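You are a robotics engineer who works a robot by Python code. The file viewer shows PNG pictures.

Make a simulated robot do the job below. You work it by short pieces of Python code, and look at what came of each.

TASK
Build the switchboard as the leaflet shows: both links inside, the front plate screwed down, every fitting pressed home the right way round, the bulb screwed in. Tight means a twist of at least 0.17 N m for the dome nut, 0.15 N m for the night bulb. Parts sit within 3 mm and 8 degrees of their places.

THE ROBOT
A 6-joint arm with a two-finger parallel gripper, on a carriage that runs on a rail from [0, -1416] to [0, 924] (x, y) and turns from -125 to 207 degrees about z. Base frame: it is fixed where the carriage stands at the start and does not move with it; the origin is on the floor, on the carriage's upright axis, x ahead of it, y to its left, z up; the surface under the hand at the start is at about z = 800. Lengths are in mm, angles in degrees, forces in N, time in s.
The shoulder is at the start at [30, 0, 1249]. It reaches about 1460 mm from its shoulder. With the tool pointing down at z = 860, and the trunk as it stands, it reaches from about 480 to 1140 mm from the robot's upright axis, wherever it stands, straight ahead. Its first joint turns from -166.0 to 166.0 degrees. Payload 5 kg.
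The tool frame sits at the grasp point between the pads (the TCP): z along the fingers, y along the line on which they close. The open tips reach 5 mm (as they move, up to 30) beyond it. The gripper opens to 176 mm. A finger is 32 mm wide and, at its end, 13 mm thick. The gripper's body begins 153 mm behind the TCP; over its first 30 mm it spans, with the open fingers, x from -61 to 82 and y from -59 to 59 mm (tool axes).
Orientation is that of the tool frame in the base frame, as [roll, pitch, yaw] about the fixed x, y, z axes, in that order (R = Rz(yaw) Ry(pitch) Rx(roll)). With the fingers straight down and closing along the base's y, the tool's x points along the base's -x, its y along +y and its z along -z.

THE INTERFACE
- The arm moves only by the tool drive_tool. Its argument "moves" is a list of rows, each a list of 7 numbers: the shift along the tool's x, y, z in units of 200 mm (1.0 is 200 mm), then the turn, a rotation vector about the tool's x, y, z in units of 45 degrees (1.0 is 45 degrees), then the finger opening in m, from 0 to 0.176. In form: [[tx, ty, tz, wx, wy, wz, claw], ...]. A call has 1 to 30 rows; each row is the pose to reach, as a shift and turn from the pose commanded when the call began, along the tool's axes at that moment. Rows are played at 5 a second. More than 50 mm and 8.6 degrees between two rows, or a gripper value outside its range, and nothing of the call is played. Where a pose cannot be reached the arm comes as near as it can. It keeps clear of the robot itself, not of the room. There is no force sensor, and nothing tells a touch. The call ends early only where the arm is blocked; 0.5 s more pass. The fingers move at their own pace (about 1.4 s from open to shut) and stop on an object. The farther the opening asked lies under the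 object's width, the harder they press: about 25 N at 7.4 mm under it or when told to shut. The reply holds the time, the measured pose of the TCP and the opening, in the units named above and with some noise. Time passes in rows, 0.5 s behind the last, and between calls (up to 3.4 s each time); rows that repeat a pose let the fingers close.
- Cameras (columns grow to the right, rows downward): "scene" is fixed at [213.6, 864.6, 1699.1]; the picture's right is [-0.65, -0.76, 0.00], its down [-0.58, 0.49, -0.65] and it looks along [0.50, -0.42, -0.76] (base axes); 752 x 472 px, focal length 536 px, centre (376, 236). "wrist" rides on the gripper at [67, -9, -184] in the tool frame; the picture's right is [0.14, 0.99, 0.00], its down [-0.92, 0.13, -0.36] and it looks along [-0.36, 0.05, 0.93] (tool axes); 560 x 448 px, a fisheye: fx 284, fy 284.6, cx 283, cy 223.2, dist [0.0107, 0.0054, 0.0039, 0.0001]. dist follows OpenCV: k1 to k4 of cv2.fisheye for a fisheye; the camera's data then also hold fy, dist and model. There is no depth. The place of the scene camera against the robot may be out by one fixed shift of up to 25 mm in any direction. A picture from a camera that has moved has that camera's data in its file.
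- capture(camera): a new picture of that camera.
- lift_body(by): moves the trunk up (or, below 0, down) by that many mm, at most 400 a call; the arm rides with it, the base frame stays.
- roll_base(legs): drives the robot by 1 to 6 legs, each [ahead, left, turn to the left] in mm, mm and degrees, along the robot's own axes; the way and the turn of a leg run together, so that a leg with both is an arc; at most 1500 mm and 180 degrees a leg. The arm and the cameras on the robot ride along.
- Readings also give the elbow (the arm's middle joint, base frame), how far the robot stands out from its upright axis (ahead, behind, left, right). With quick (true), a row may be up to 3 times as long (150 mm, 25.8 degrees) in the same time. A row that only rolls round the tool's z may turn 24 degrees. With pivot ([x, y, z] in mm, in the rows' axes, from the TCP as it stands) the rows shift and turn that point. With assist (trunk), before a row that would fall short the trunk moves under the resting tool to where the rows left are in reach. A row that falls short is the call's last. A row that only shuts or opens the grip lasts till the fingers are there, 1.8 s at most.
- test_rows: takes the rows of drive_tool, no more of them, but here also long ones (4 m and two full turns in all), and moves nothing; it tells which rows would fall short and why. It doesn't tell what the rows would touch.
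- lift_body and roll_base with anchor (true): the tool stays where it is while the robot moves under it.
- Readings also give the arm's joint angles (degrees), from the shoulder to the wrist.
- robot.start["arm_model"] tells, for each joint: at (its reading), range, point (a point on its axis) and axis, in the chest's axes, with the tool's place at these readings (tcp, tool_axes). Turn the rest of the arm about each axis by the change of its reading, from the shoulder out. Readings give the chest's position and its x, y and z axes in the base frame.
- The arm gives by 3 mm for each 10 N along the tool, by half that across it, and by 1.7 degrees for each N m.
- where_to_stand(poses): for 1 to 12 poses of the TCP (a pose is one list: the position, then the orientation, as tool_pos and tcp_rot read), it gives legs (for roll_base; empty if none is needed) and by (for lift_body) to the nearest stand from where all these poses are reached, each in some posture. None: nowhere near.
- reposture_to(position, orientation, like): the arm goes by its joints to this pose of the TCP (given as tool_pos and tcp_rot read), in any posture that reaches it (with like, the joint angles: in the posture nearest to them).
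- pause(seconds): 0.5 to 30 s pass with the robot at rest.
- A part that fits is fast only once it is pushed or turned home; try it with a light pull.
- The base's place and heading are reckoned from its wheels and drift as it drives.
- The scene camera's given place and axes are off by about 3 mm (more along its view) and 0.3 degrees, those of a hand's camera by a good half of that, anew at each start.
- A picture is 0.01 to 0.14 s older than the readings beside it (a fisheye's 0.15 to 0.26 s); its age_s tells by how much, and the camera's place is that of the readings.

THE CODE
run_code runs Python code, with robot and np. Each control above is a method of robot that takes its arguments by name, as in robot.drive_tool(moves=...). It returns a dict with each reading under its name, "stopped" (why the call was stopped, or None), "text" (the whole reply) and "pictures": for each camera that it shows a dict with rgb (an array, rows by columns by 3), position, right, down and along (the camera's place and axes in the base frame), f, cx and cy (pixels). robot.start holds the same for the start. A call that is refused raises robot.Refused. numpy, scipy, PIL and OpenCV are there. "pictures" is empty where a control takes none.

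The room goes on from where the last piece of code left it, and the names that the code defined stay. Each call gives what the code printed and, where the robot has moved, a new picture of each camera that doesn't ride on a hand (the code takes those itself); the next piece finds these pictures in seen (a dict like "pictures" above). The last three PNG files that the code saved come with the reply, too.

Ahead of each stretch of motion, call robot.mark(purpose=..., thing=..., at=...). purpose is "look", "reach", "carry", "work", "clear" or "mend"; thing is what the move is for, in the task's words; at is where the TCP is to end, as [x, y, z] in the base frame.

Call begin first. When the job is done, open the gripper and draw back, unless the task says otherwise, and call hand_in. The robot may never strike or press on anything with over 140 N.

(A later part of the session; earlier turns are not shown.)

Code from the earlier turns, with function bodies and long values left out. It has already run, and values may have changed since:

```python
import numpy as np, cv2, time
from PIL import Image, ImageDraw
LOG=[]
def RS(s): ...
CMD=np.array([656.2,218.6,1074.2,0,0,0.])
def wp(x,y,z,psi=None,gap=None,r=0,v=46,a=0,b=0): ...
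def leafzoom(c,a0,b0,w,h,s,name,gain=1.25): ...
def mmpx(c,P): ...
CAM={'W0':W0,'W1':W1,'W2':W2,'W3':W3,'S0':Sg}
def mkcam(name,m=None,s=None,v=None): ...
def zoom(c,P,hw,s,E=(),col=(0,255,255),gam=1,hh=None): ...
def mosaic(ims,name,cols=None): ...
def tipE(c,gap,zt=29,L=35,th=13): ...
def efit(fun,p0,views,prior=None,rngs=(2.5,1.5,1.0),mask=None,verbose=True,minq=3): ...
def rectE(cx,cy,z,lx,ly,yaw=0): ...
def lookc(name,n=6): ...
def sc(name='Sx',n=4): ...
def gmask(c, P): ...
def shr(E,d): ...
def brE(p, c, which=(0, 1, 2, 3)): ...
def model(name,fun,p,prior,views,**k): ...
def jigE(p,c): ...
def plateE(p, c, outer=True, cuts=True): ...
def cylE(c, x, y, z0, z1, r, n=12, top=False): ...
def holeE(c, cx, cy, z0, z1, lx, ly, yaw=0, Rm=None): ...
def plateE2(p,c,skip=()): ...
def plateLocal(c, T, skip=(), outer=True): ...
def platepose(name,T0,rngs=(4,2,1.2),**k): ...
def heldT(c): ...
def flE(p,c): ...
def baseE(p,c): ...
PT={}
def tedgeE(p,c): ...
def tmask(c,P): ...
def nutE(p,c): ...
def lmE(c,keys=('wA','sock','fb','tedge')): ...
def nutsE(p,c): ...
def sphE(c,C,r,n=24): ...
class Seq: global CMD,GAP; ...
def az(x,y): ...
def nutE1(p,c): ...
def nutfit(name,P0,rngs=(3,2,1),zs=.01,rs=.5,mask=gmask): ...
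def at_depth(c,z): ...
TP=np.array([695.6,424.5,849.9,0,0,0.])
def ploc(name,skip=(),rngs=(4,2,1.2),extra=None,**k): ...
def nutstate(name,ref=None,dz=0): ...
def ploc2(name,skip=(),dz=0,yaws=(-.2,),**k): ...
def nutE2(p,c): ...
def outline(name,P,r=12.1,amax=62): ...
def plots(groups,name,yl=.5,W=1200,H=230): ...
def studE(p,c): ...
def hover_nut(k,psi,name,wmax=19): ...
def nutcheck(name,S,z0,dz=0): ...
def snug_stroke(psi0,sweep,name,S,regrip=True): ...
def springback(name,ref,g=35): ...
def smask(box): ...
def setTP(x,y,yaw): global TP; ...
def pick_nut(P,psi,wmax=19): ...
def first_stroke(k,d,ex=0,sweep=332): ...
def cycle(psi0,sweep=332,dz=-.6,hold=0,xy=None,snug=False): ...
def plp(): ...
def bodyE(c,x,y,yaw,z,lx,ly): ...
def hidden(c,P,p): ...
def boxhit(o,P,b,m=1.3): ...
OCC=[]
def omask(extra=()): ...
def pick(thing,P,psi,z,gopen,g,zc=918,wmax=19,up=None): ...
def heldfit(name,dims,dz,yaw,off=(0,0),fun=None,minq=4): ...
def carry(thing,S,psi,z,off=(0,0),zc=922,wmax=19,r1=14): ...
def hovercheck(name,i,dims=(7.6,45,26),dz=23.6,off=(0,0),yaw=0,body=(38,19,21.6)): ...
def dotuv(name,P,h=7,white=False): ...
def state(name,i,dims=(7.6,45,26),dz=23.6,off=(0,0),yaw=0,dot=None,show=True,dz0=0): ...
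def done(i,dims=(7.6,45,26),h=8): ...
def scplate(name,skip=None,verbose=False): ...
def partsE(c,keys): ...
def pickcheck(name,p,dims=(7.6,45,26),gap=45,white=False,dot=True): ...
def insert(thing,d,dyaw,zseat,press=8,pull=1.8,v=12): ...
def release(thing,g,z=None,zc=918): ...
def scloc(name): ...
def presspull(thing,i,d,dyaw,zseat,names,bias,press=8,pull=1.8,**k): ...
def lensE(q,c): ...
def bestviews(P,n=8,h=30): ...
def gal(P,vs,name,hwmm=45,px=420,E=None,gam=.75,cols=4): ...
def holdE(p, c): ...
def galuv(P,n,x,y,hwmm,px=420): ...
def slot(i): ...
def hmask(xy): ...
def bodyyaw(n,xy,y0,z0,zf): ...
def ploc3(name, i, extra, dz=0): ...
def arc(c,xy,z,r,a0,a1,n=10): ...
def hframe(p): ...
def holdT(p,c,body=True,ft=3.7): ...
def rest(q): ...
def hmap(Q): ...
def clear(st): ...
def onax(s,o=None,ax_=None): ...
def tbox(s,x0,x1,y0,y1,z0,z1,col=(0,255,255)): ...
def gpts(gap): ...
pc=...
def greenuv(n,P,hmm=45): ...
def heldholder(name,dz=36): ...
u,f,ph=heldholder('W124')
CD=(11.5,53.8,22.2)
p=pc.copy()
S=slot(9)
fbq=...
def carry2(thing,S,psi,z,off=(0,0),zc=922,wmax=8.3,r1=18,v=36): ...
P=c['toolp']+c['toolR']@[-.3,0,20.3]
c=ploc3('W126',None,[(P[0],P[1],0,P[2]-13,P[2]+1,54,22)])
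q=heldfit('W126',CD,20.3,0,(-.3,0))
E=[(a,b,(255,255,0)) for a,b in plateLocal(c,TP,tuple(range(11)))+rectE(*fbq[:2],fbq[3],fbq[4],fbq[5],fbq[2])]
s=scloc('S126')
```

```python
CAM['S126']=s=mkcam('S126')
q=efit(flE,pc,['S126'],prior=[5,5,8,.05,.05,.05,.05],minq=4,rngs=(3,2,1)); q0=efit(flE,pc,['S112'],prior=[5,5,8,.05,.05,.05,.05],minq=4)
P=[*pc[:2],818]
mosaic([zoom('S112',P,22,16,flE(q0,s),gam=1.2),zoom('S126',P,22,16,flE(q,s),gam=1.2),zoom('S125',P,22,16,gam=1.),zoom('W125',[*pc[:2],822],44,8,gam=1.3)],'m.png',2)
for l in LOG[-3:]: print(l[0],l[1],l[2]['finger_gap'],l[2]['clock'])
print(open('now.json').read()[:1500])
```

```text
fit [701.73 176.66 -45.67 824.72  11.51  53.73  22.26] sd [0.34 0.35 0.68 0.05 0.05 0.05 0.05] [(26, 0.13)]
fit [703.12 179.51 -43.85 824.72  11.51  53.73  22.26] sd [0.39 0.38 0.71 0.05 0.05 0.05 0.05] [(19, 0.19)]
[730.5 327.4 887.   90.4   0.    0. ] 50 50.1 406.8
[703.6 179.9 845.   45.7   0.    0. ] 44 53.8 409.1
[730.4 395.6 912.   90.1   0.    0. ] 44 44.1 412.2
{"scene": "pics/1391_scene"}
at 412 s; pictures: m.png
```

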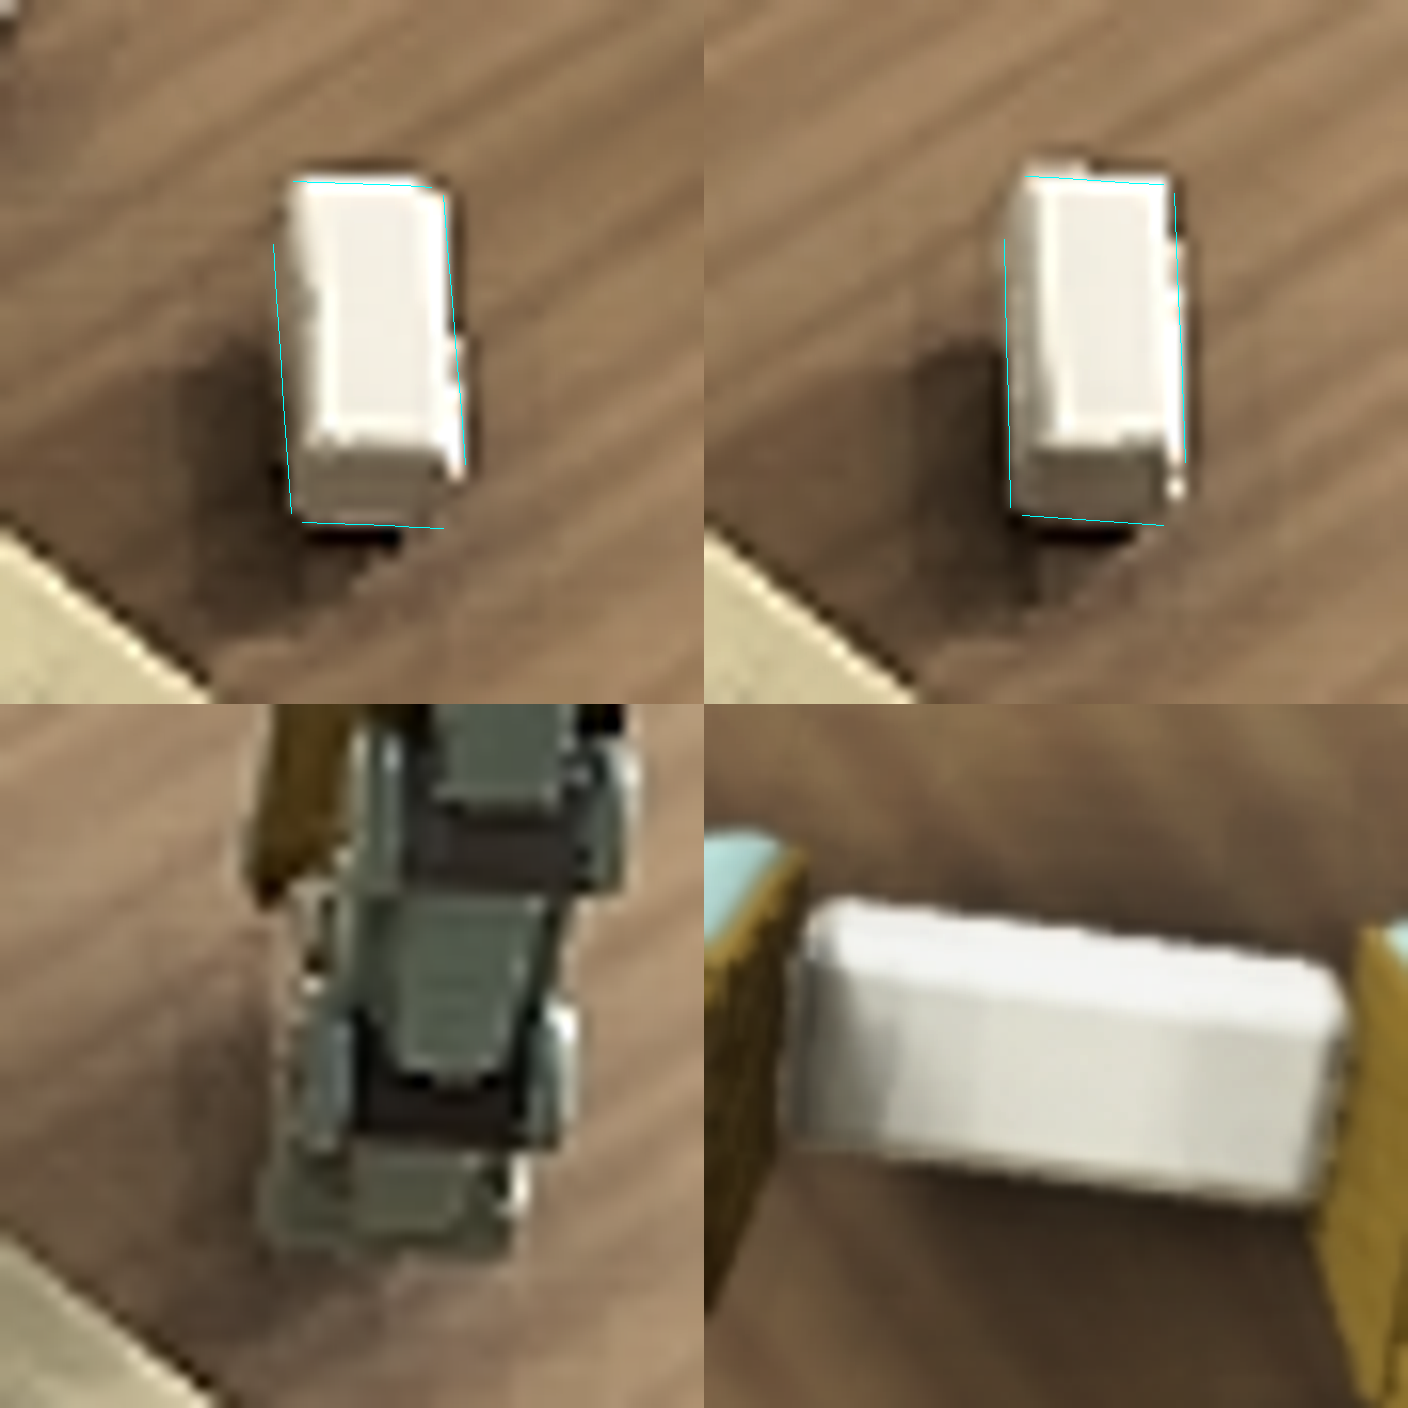

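```python
pc2=pc.copy(); pc2[:3]=pc[:3]+[.15,.15,.1]+(q[:3]-q0[:3]); print(pc2)
p=pc2; robot.mark(purpose='mend',thing='fuse carrier',at=[p[0],p[1],844.2])
Seq().go(wp(CMD[0],CMD[1],920,CMD[3],r=6),wp(p[0],p[1],920,p[2],gap=37,r=22),wp(p[0],p[1],860,p[2],r=5,v=30),wp(p[0],p[1],844.2,p[2],v=10),wmax=19).grip(8).hold(1).run(quick=True)
c=lookc('W127')
q=efit(flE,p,['W127'],prior=[5,5,5,.05,.05,.05,.05],minq=4)
print('held',c['toolR'].T@(np.r_[q[:2],q[3]]-c['toolp']),q[2]-CMD[3])
mosaic([zoom('W127',[p[0],p[1],824],55,7,flE(q,c)+tipE(c,22,29.5),gam=1),zoom('W127',[p[0],p[1],828],200,2)],'m.png')
```

```text
[702.4 177.2 -46.  824.7  11.5  53.7  22.3]
rows 14 t 415.5 cmd [702.4 177.2 844.2 -46.    0.    0. ] err [-0.8 -2.5 -1. ] rot err [-0.1  0.   0.1] gap 22.2 J [19.2, 38.3, 0.0, 111.8, -0.2, 29.8, 26.8] chest z 1080.7
fit [701.95 177.85 -46.06 824.72  11.51  53.77  22.2 ] sd [0.05 0.05 0.12 0.05 0.05 0.05 0.04] [(111, 0.26)]
held [ 0.8  0.1 19.5] -0.06636755164150543
at 416 s; pictures: scene, m.png
```

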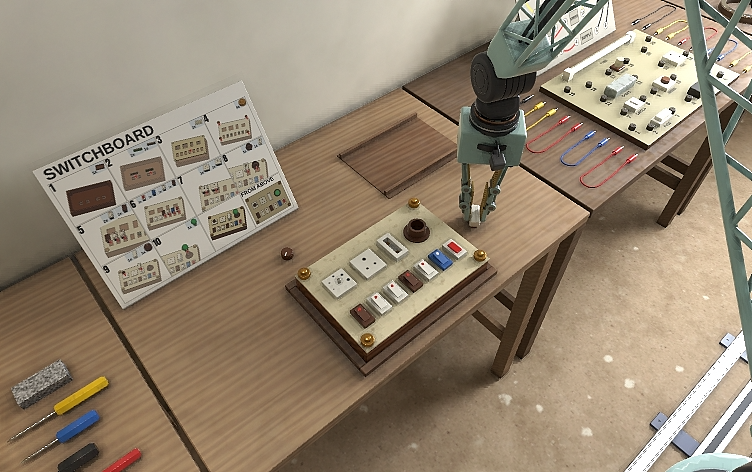

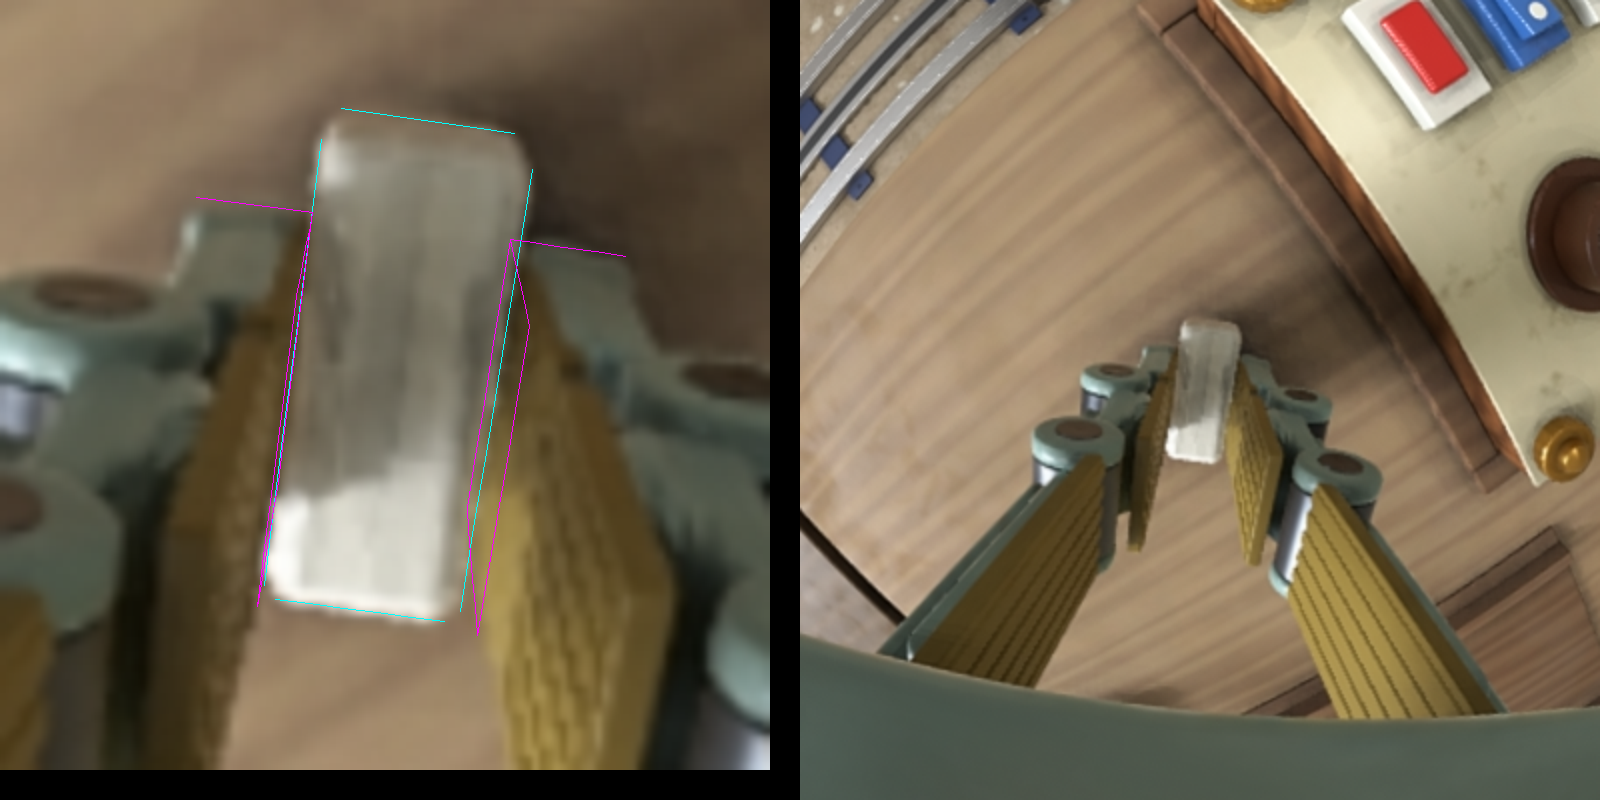

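```python
X=fbq[:2]+[.5,.2]
robot.mark(purpose='carry',thing='fuse carrier',at=[X[0],X[1],895])
r=Seq().go(wp(CMD[0],CMD[1],CMD[2]+12,r=3,v=8),wp(CMD[0]+3,CMD[1]+22,900,-38,v=22),acc=.2).run()
if r['finger_gap']>20:
    Seq().go(wp(714,265,932,-24,r=25,v=30),wp(X[0],X[1],932,.2,r=12,v=32),wp(X[0],X[1],911.5,.2,v=8),acc=.25).hold(2).run()
    c=lookc('W128'); P=c['toolp']+c['toolR']@[.8,0,19.5]
    c=ploc3('W128',None,[(P[0],P[1],0,P[2]-13,P[2]+1,54,22)])
    q=heldfit('W128',CD,19.5,0,(.8,0)); print('held',c['toolR'].T@(np.r_[q[:2],q[3]]-c['toolp']),'to go',fbq[:2]-q[:2],'dyaw',fbq[2]-q[2])
    E=[(a,b,(255,255,0)) for a,b in plateLocal(c,TP,tuple(range(11)))+rectE(*fbq[:2],fbq[3],fbq[4],fbq[5],fbq[2])]
    mosaic([zoom('W128',[*q[:2],880],60,6,flE(q,c)+E,gam=.9),zoom('W128',[*q[:2],880],195,2,E)],'m.png')
    sc('S128',16); s=scloc('S128')
    mosaic([zoom('S128',[*q[:2],873],26,15,flE(q,s)+[(a,b,(255,0,255)) for a,b in bodyE(s,q[0],q[1],0,q[3]-24.7,42,11.5)]+E[4:],gam=.8),zoom('S128',[*q[:2],873],26,15,gam=.8)],'m2.png')
```

```text
rows 6 t 417.3 cmd [705.4 199.2 900.  -38.    0.    0. ] err [-1.5 -2.2 -0.8] rot err [0.  0.2 0. ] gap 22.2 J [17.4, 34.2, 0.0, 110.8, -0.1, 35.2, 20.5] chest z 1080.7
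rows 13 t 419.9 cmd [730.8 395.8 911.5   0.2   0.    0. ] err [-1.2 -2.5 -0.4] rot err [ 0.1  0.  -0.3] gap 22.2 J [1.3, 32.9, 0.0, 111.6, 0.2, 35.4, -1.6] chest z 1080.7
W128 367 edge pts, med 0.08 corr [ 0.1   0.1  -0.03 -0.07 -0.16 -0.19]
fit [729.98 395.85  -0.29 891.96  11.49  53.77  22.2 ] sd [0.06 0.04 0.12 0.05 0.05 0.05 0.04] [(84, 0.22)]
held [ 1.   0.  19.5] to go [ 0.3 -0.3] dyaw 0.4532686775049469
at 420 s; pictures: scene, m.png, m2.png
```

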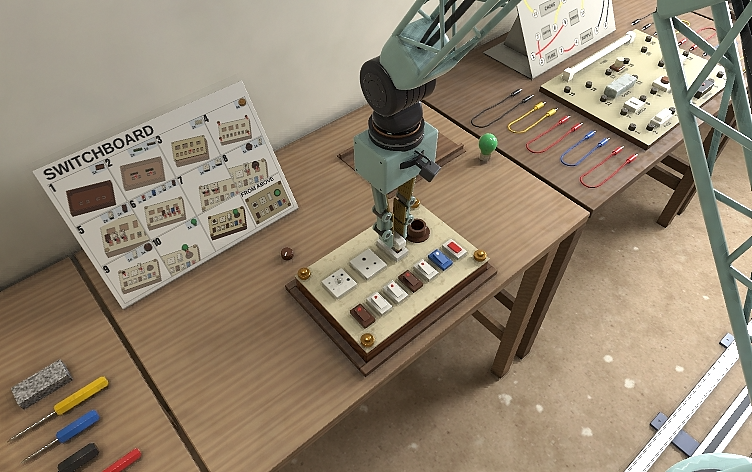

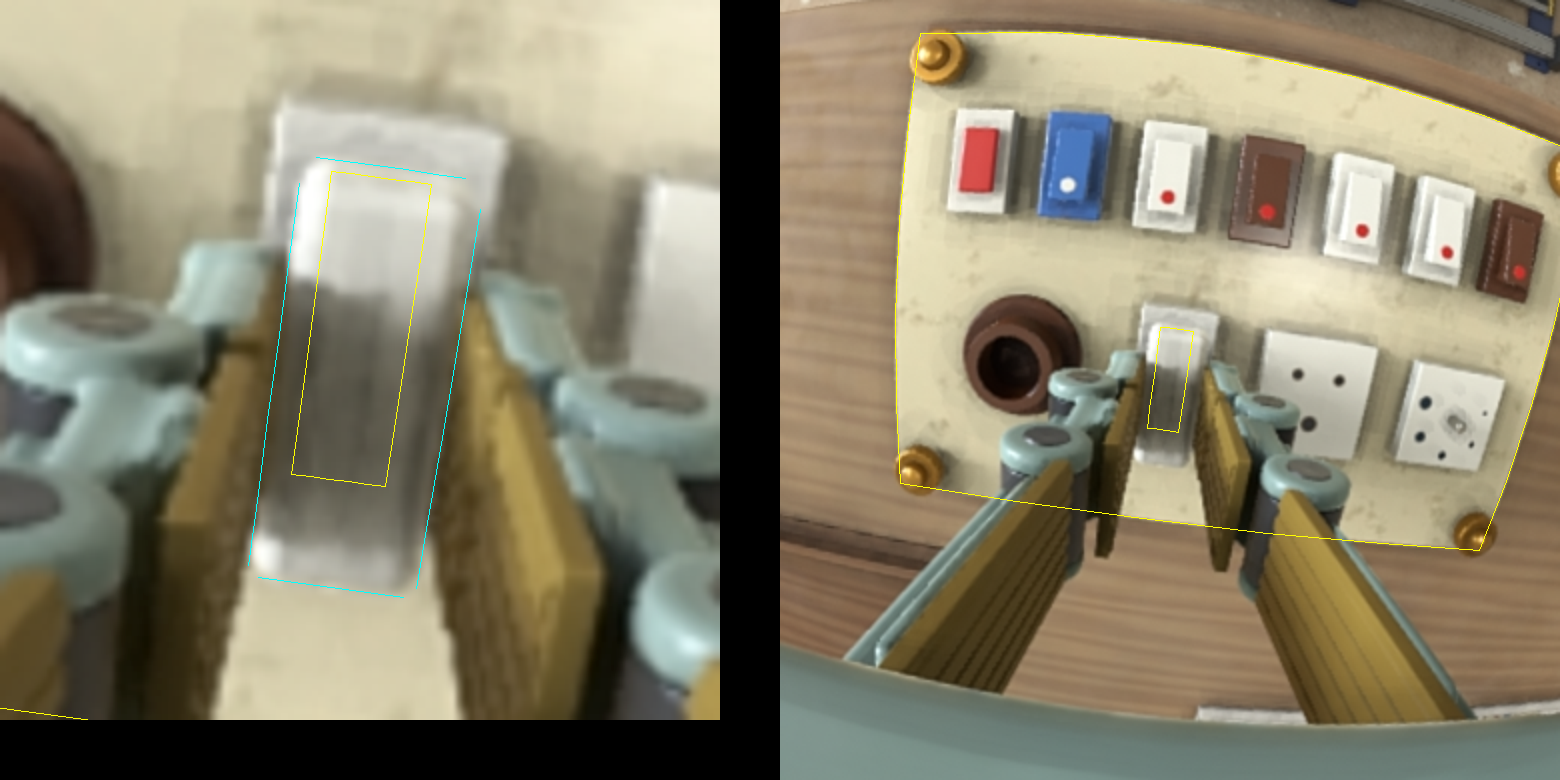

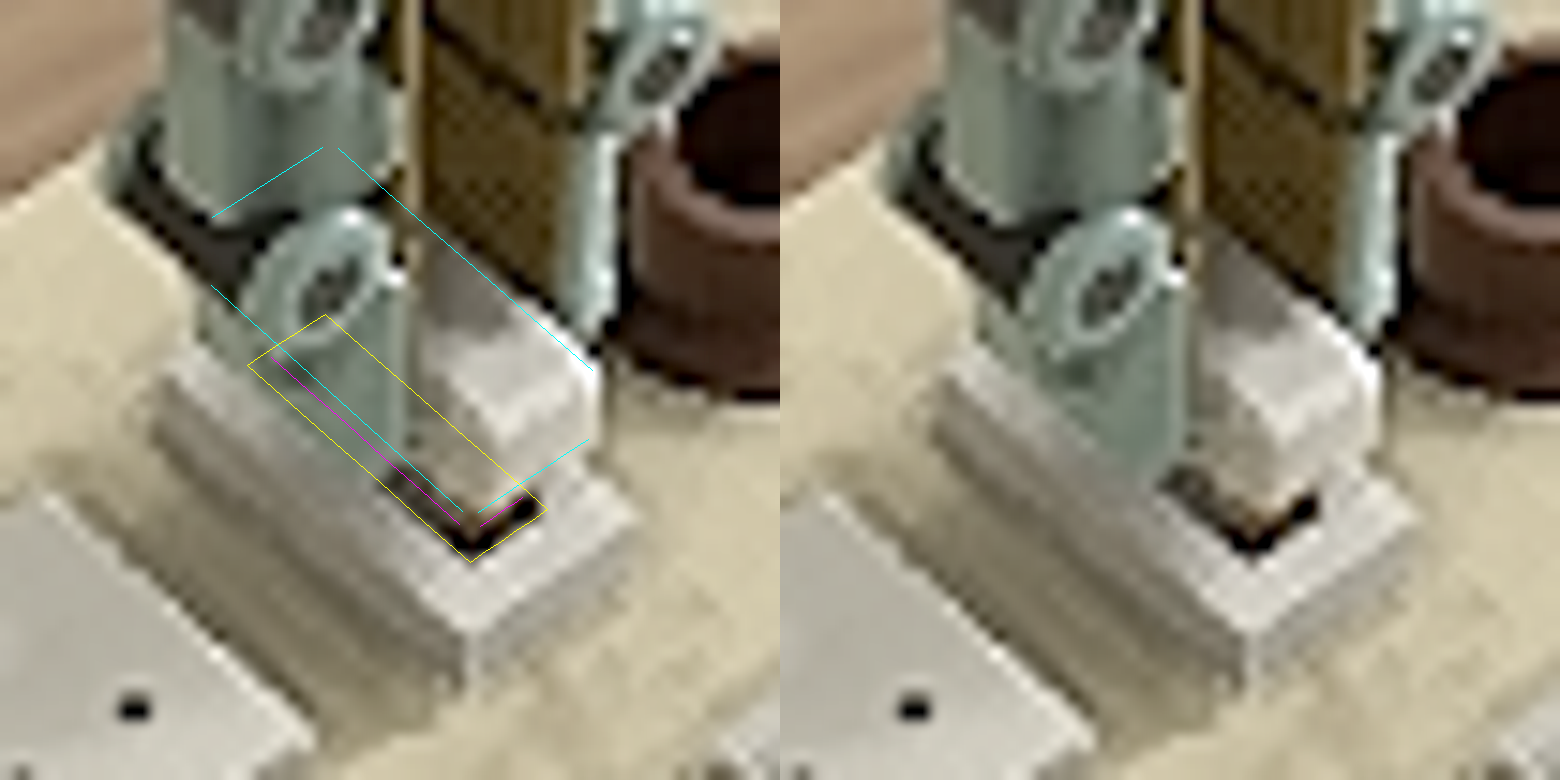

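```python
presspull('fuse carrier',9,(.3,-.2),.2,895.7,('W129','W130'),0,pull=1.5,dims=(25,54,22))
c=CAM['W130']; q=heldfit('W130',CD,19.5,0,(.8,0)); print('top',q[3],'off',q[:2]-fbq[:2])
sc('S130',16); s=scloc('S130')
mosaic([zoom('S130',[*q[:2],870],26,15,flE(q,s)+rectE(*fbq[:2],fbq[3],62,32,0),gam=.8),zoom('S130',[*q[:2],870],26,15,gam=.8)],'m2.png')
```

```text
rows 7 t 421.4 cmd [731.1 395.6 887.7   0.4   0.    0. ] err [ 0.9 -1.1  8.6] rot err [ 0.1 -0.2  0.1] gap 22.2 J [1.2, 34.0, 0.0, 112.0, 0.2, 33.9, -2.0] chest z 1080.3
W129 388 edge pts, med 0.09 corr [ 0.42  0.41  8.88  0.03 -0.32  0.13]
tool [731.5 396.  896.6] cmd z 887.7 give 8.880527371305448
W130 389 edge pts, med 0.09 corr [ 0.46  0.45 -1.41  0.1  -0.28  0.14]
tool [731.5 396.  896.7] cmd z 898.0805273713055 give -1.407305213515997
rose under pull by 0.09 of 1.5
fit [730.74 396.08   0.41 877.17  11.5   53.79  22.21] sd [0.06 0.04 0.12 0.05 0.05 0.05 0.04] [(86, 0.2)]
top 877.1695165987054 off [0.5 0.5]
at 422 s; pictures: scene, m.png, m2.png
```

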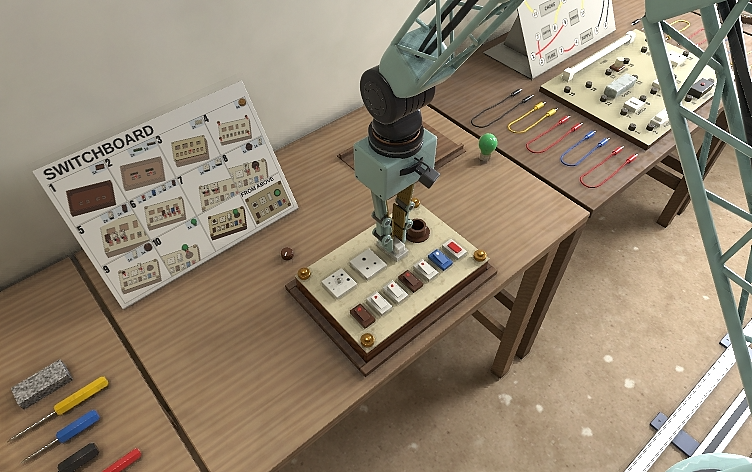

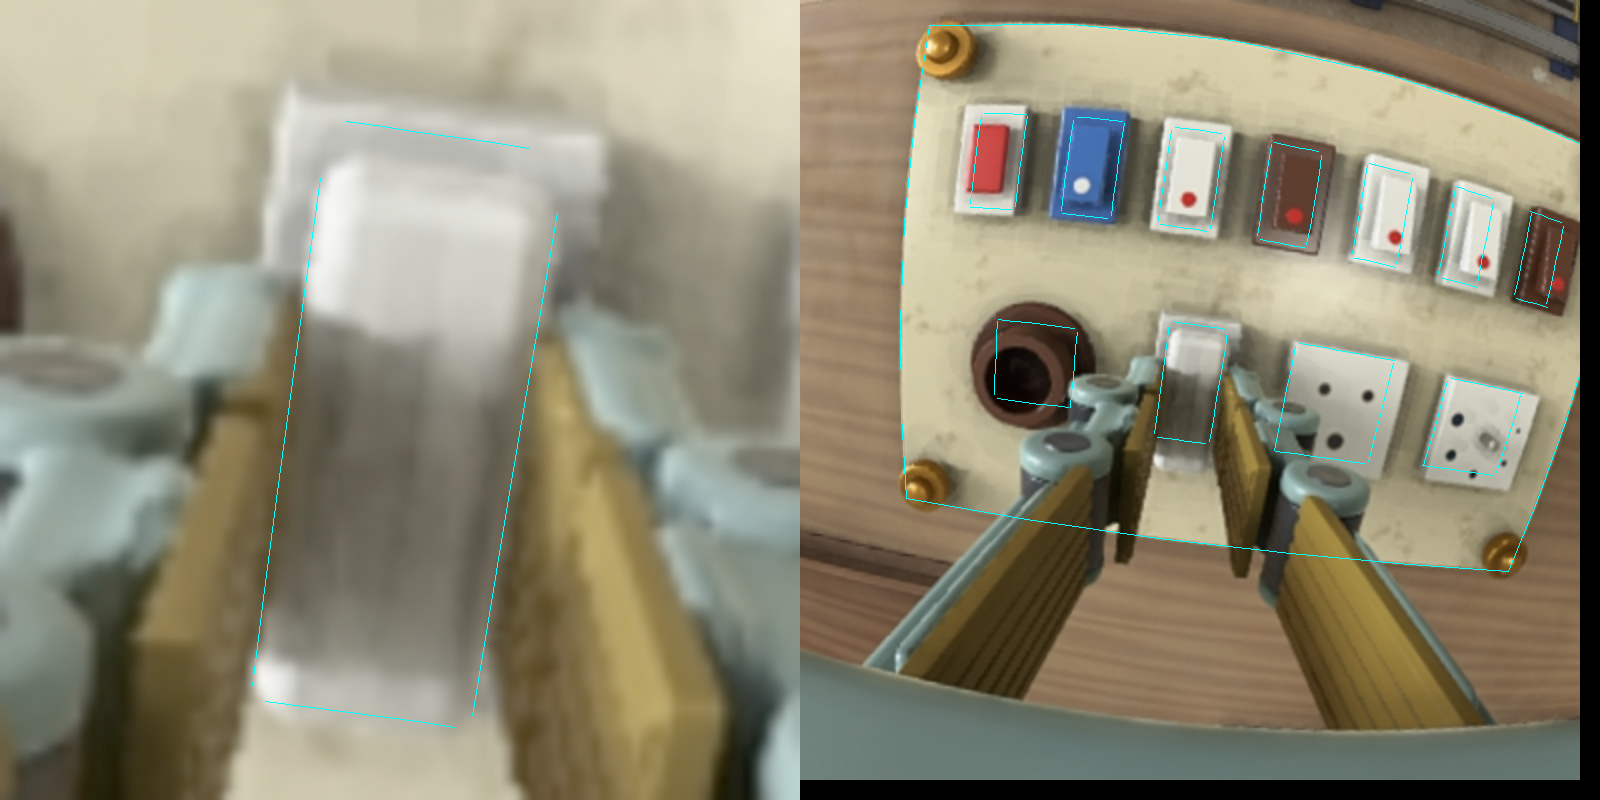

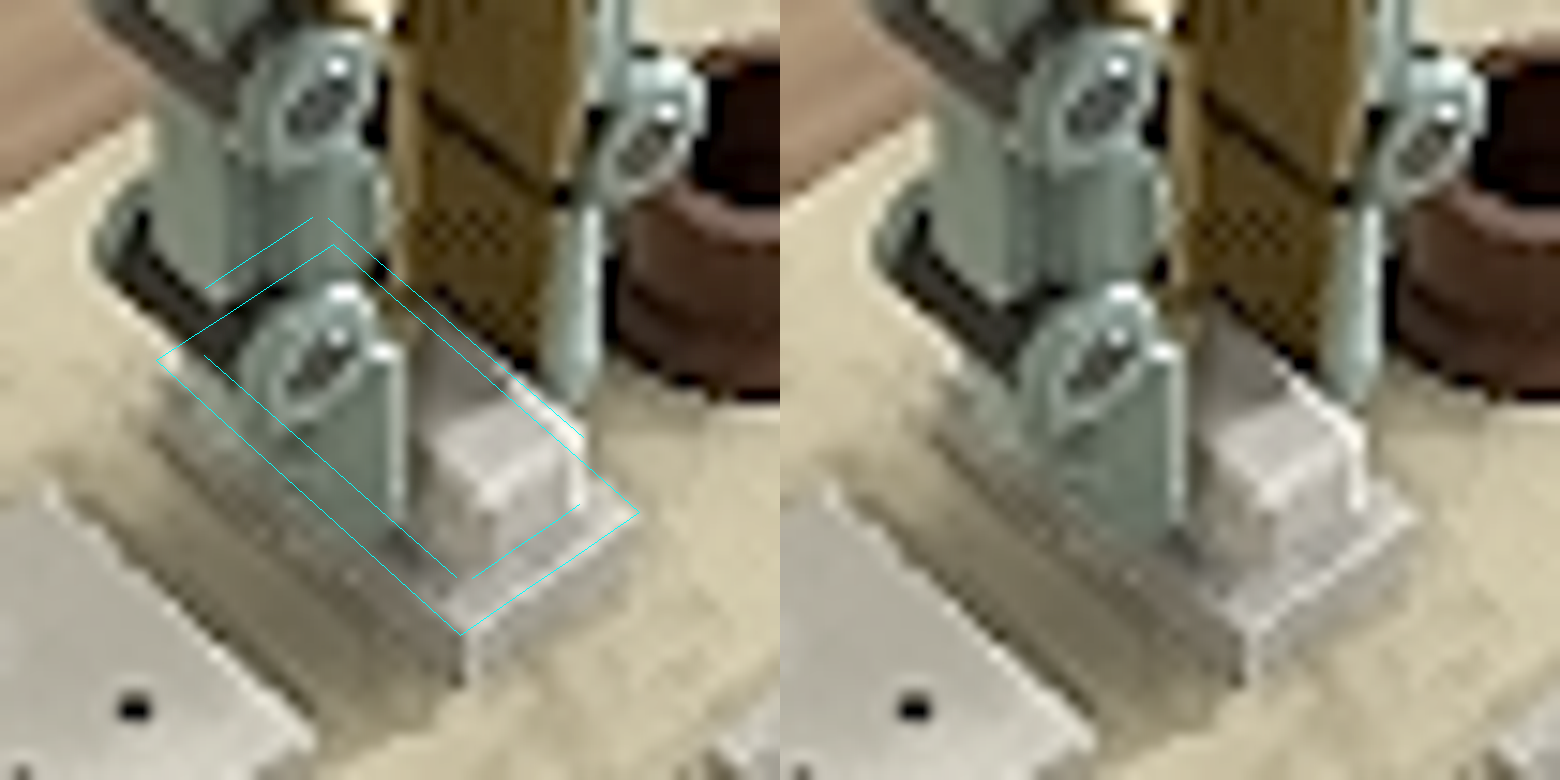

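```python
vs=['W4','W3','W68','W109','W111','W107','W101','W114']
def whiteuv(n,P,hmm=12):
    c=CAM[n]; h=int(hmm/mmpx(c,P))+1; return dotuv(n,P,h=h,white=True)
def knobE(p,c): return cylE(c,p[0],p[1],800.3,p[2],p[3])
K=efit(knobE,[886.5,553,817,12.5],vs,mask=gmask,minq=3,rngs=(5,3,2,1)); PT['knob']=K
gal([K[0],K[1],810],vs,'m.png',hwmm=24,E=lambda c:knobE(K,c))
S=slot(7); vs2=['W106','W108','W110','W112','W114','W126','W128','W130']
gal([S[0],S[1],863],vs2,'m2.png',hwmm=14,gam=1.3)
ims=[]
for n in ['W101','W3','W4','W97','W70','W2']:
    try:
        leafzoom(CAM[n],225,215,205,90,4,'l1.png'); ims.append(Image.open('l1.png').copy())
    except Exception as e: print(e)
mosaic(ims,'m3.png',2)
```

```text
fit [890.46 550.56 814.62  12.47] sd [0.04 0.04 0.13 0.04] [(19, 0.14), (23, 0.34), (20, 0.53), (29, 0.19), (26, 0.14), (27, 0.16), (14, 0.66), (26, 0.29)]
at 422 s; pictures: m2.png, l1.png, m3.png
```

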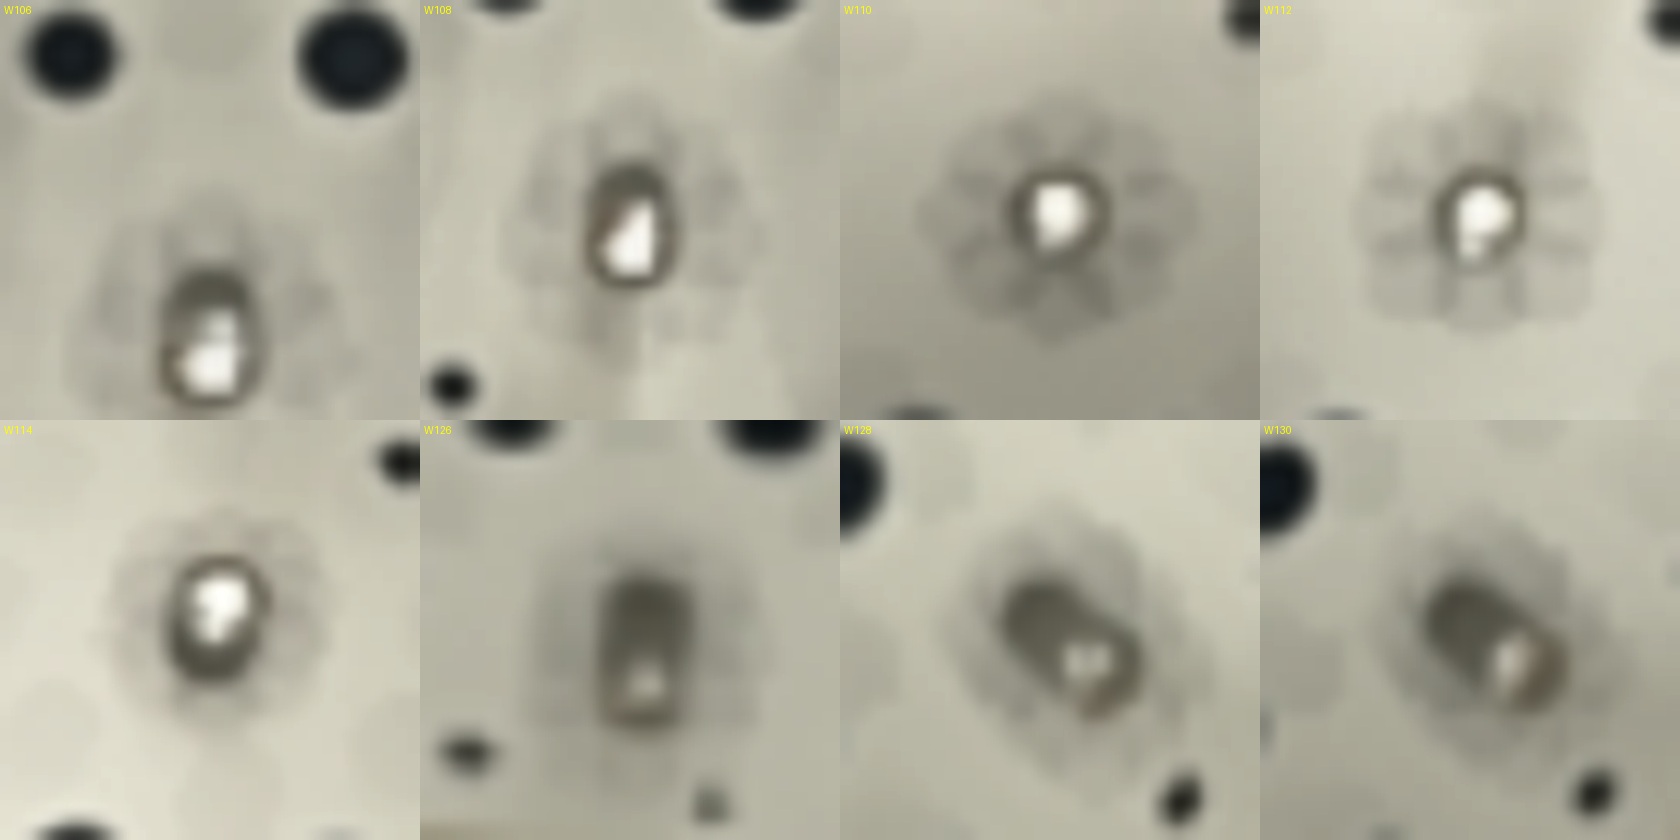

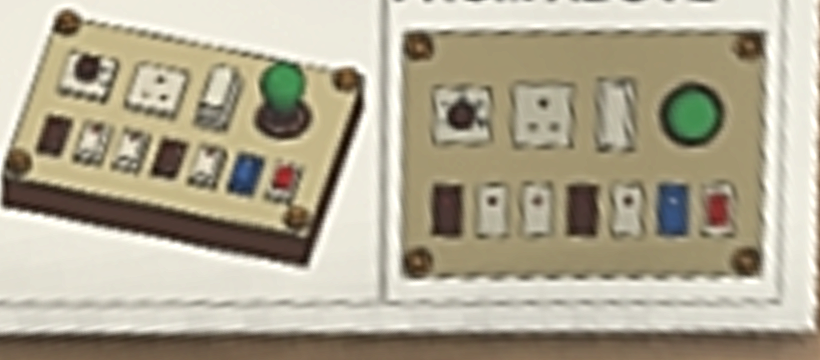

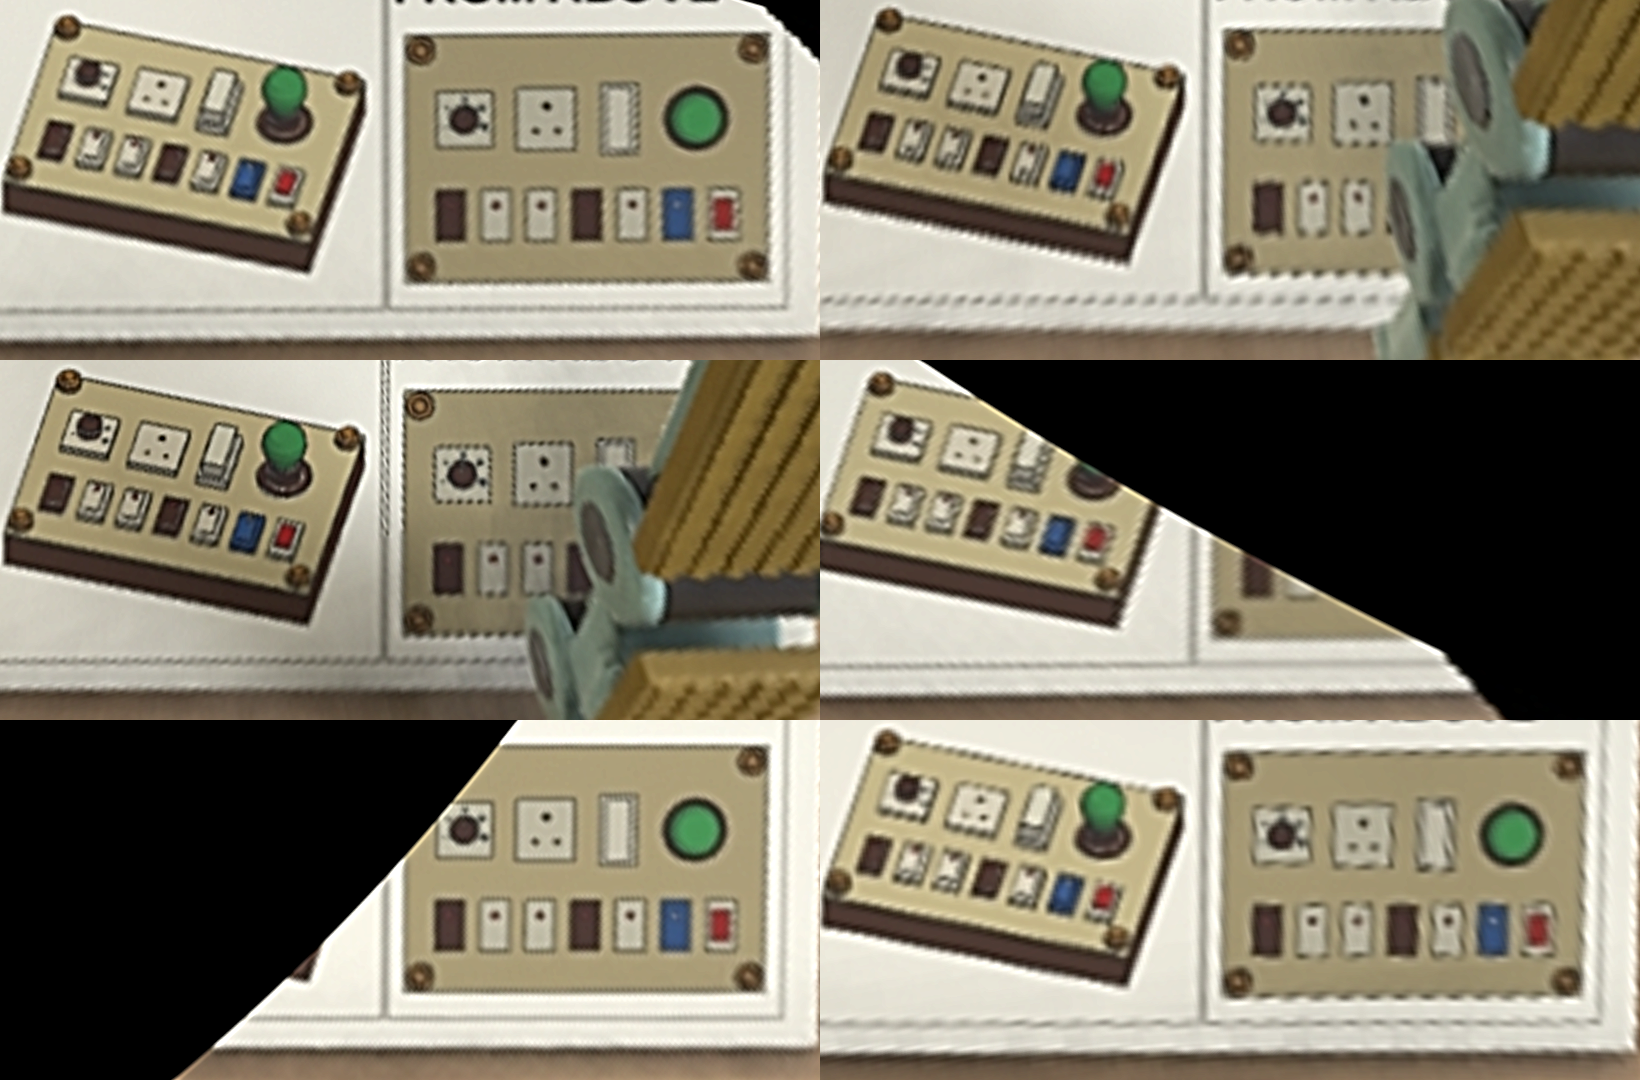

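```python
ims=[]
for n in ['W4','W5','W101','W70','W3','W2']:
    for a,b in ((247,233),(341,244)):
        leafzoom(CAM[n],a-10,b-10,20,20,20,'l1.png',gain=1.6); ims.append(Image.open('l1.png').copy())
mosaic(ims,'m3.png',4)
ims=[]
for n in ['W97','W101','W2']:
    leafzoom(CAM[n],85,200,45,32,12,'l1.png',gain=1.5); ims.append(Image.open('l1.png').copy())
    leafzoom(CAM[n],30,222,45,32,12,'l1.png',gain=1.5); ims.append(Image.open('l1.png').copy())
mosaic(ims,'m2.png',2)
gal([K[0],K[1],810],vs,'m.png',hwmm=24,E=lambda c:knobE(K,c))
```

```text
at 422 s; pictures: l1.png, m2.png, m.png
```

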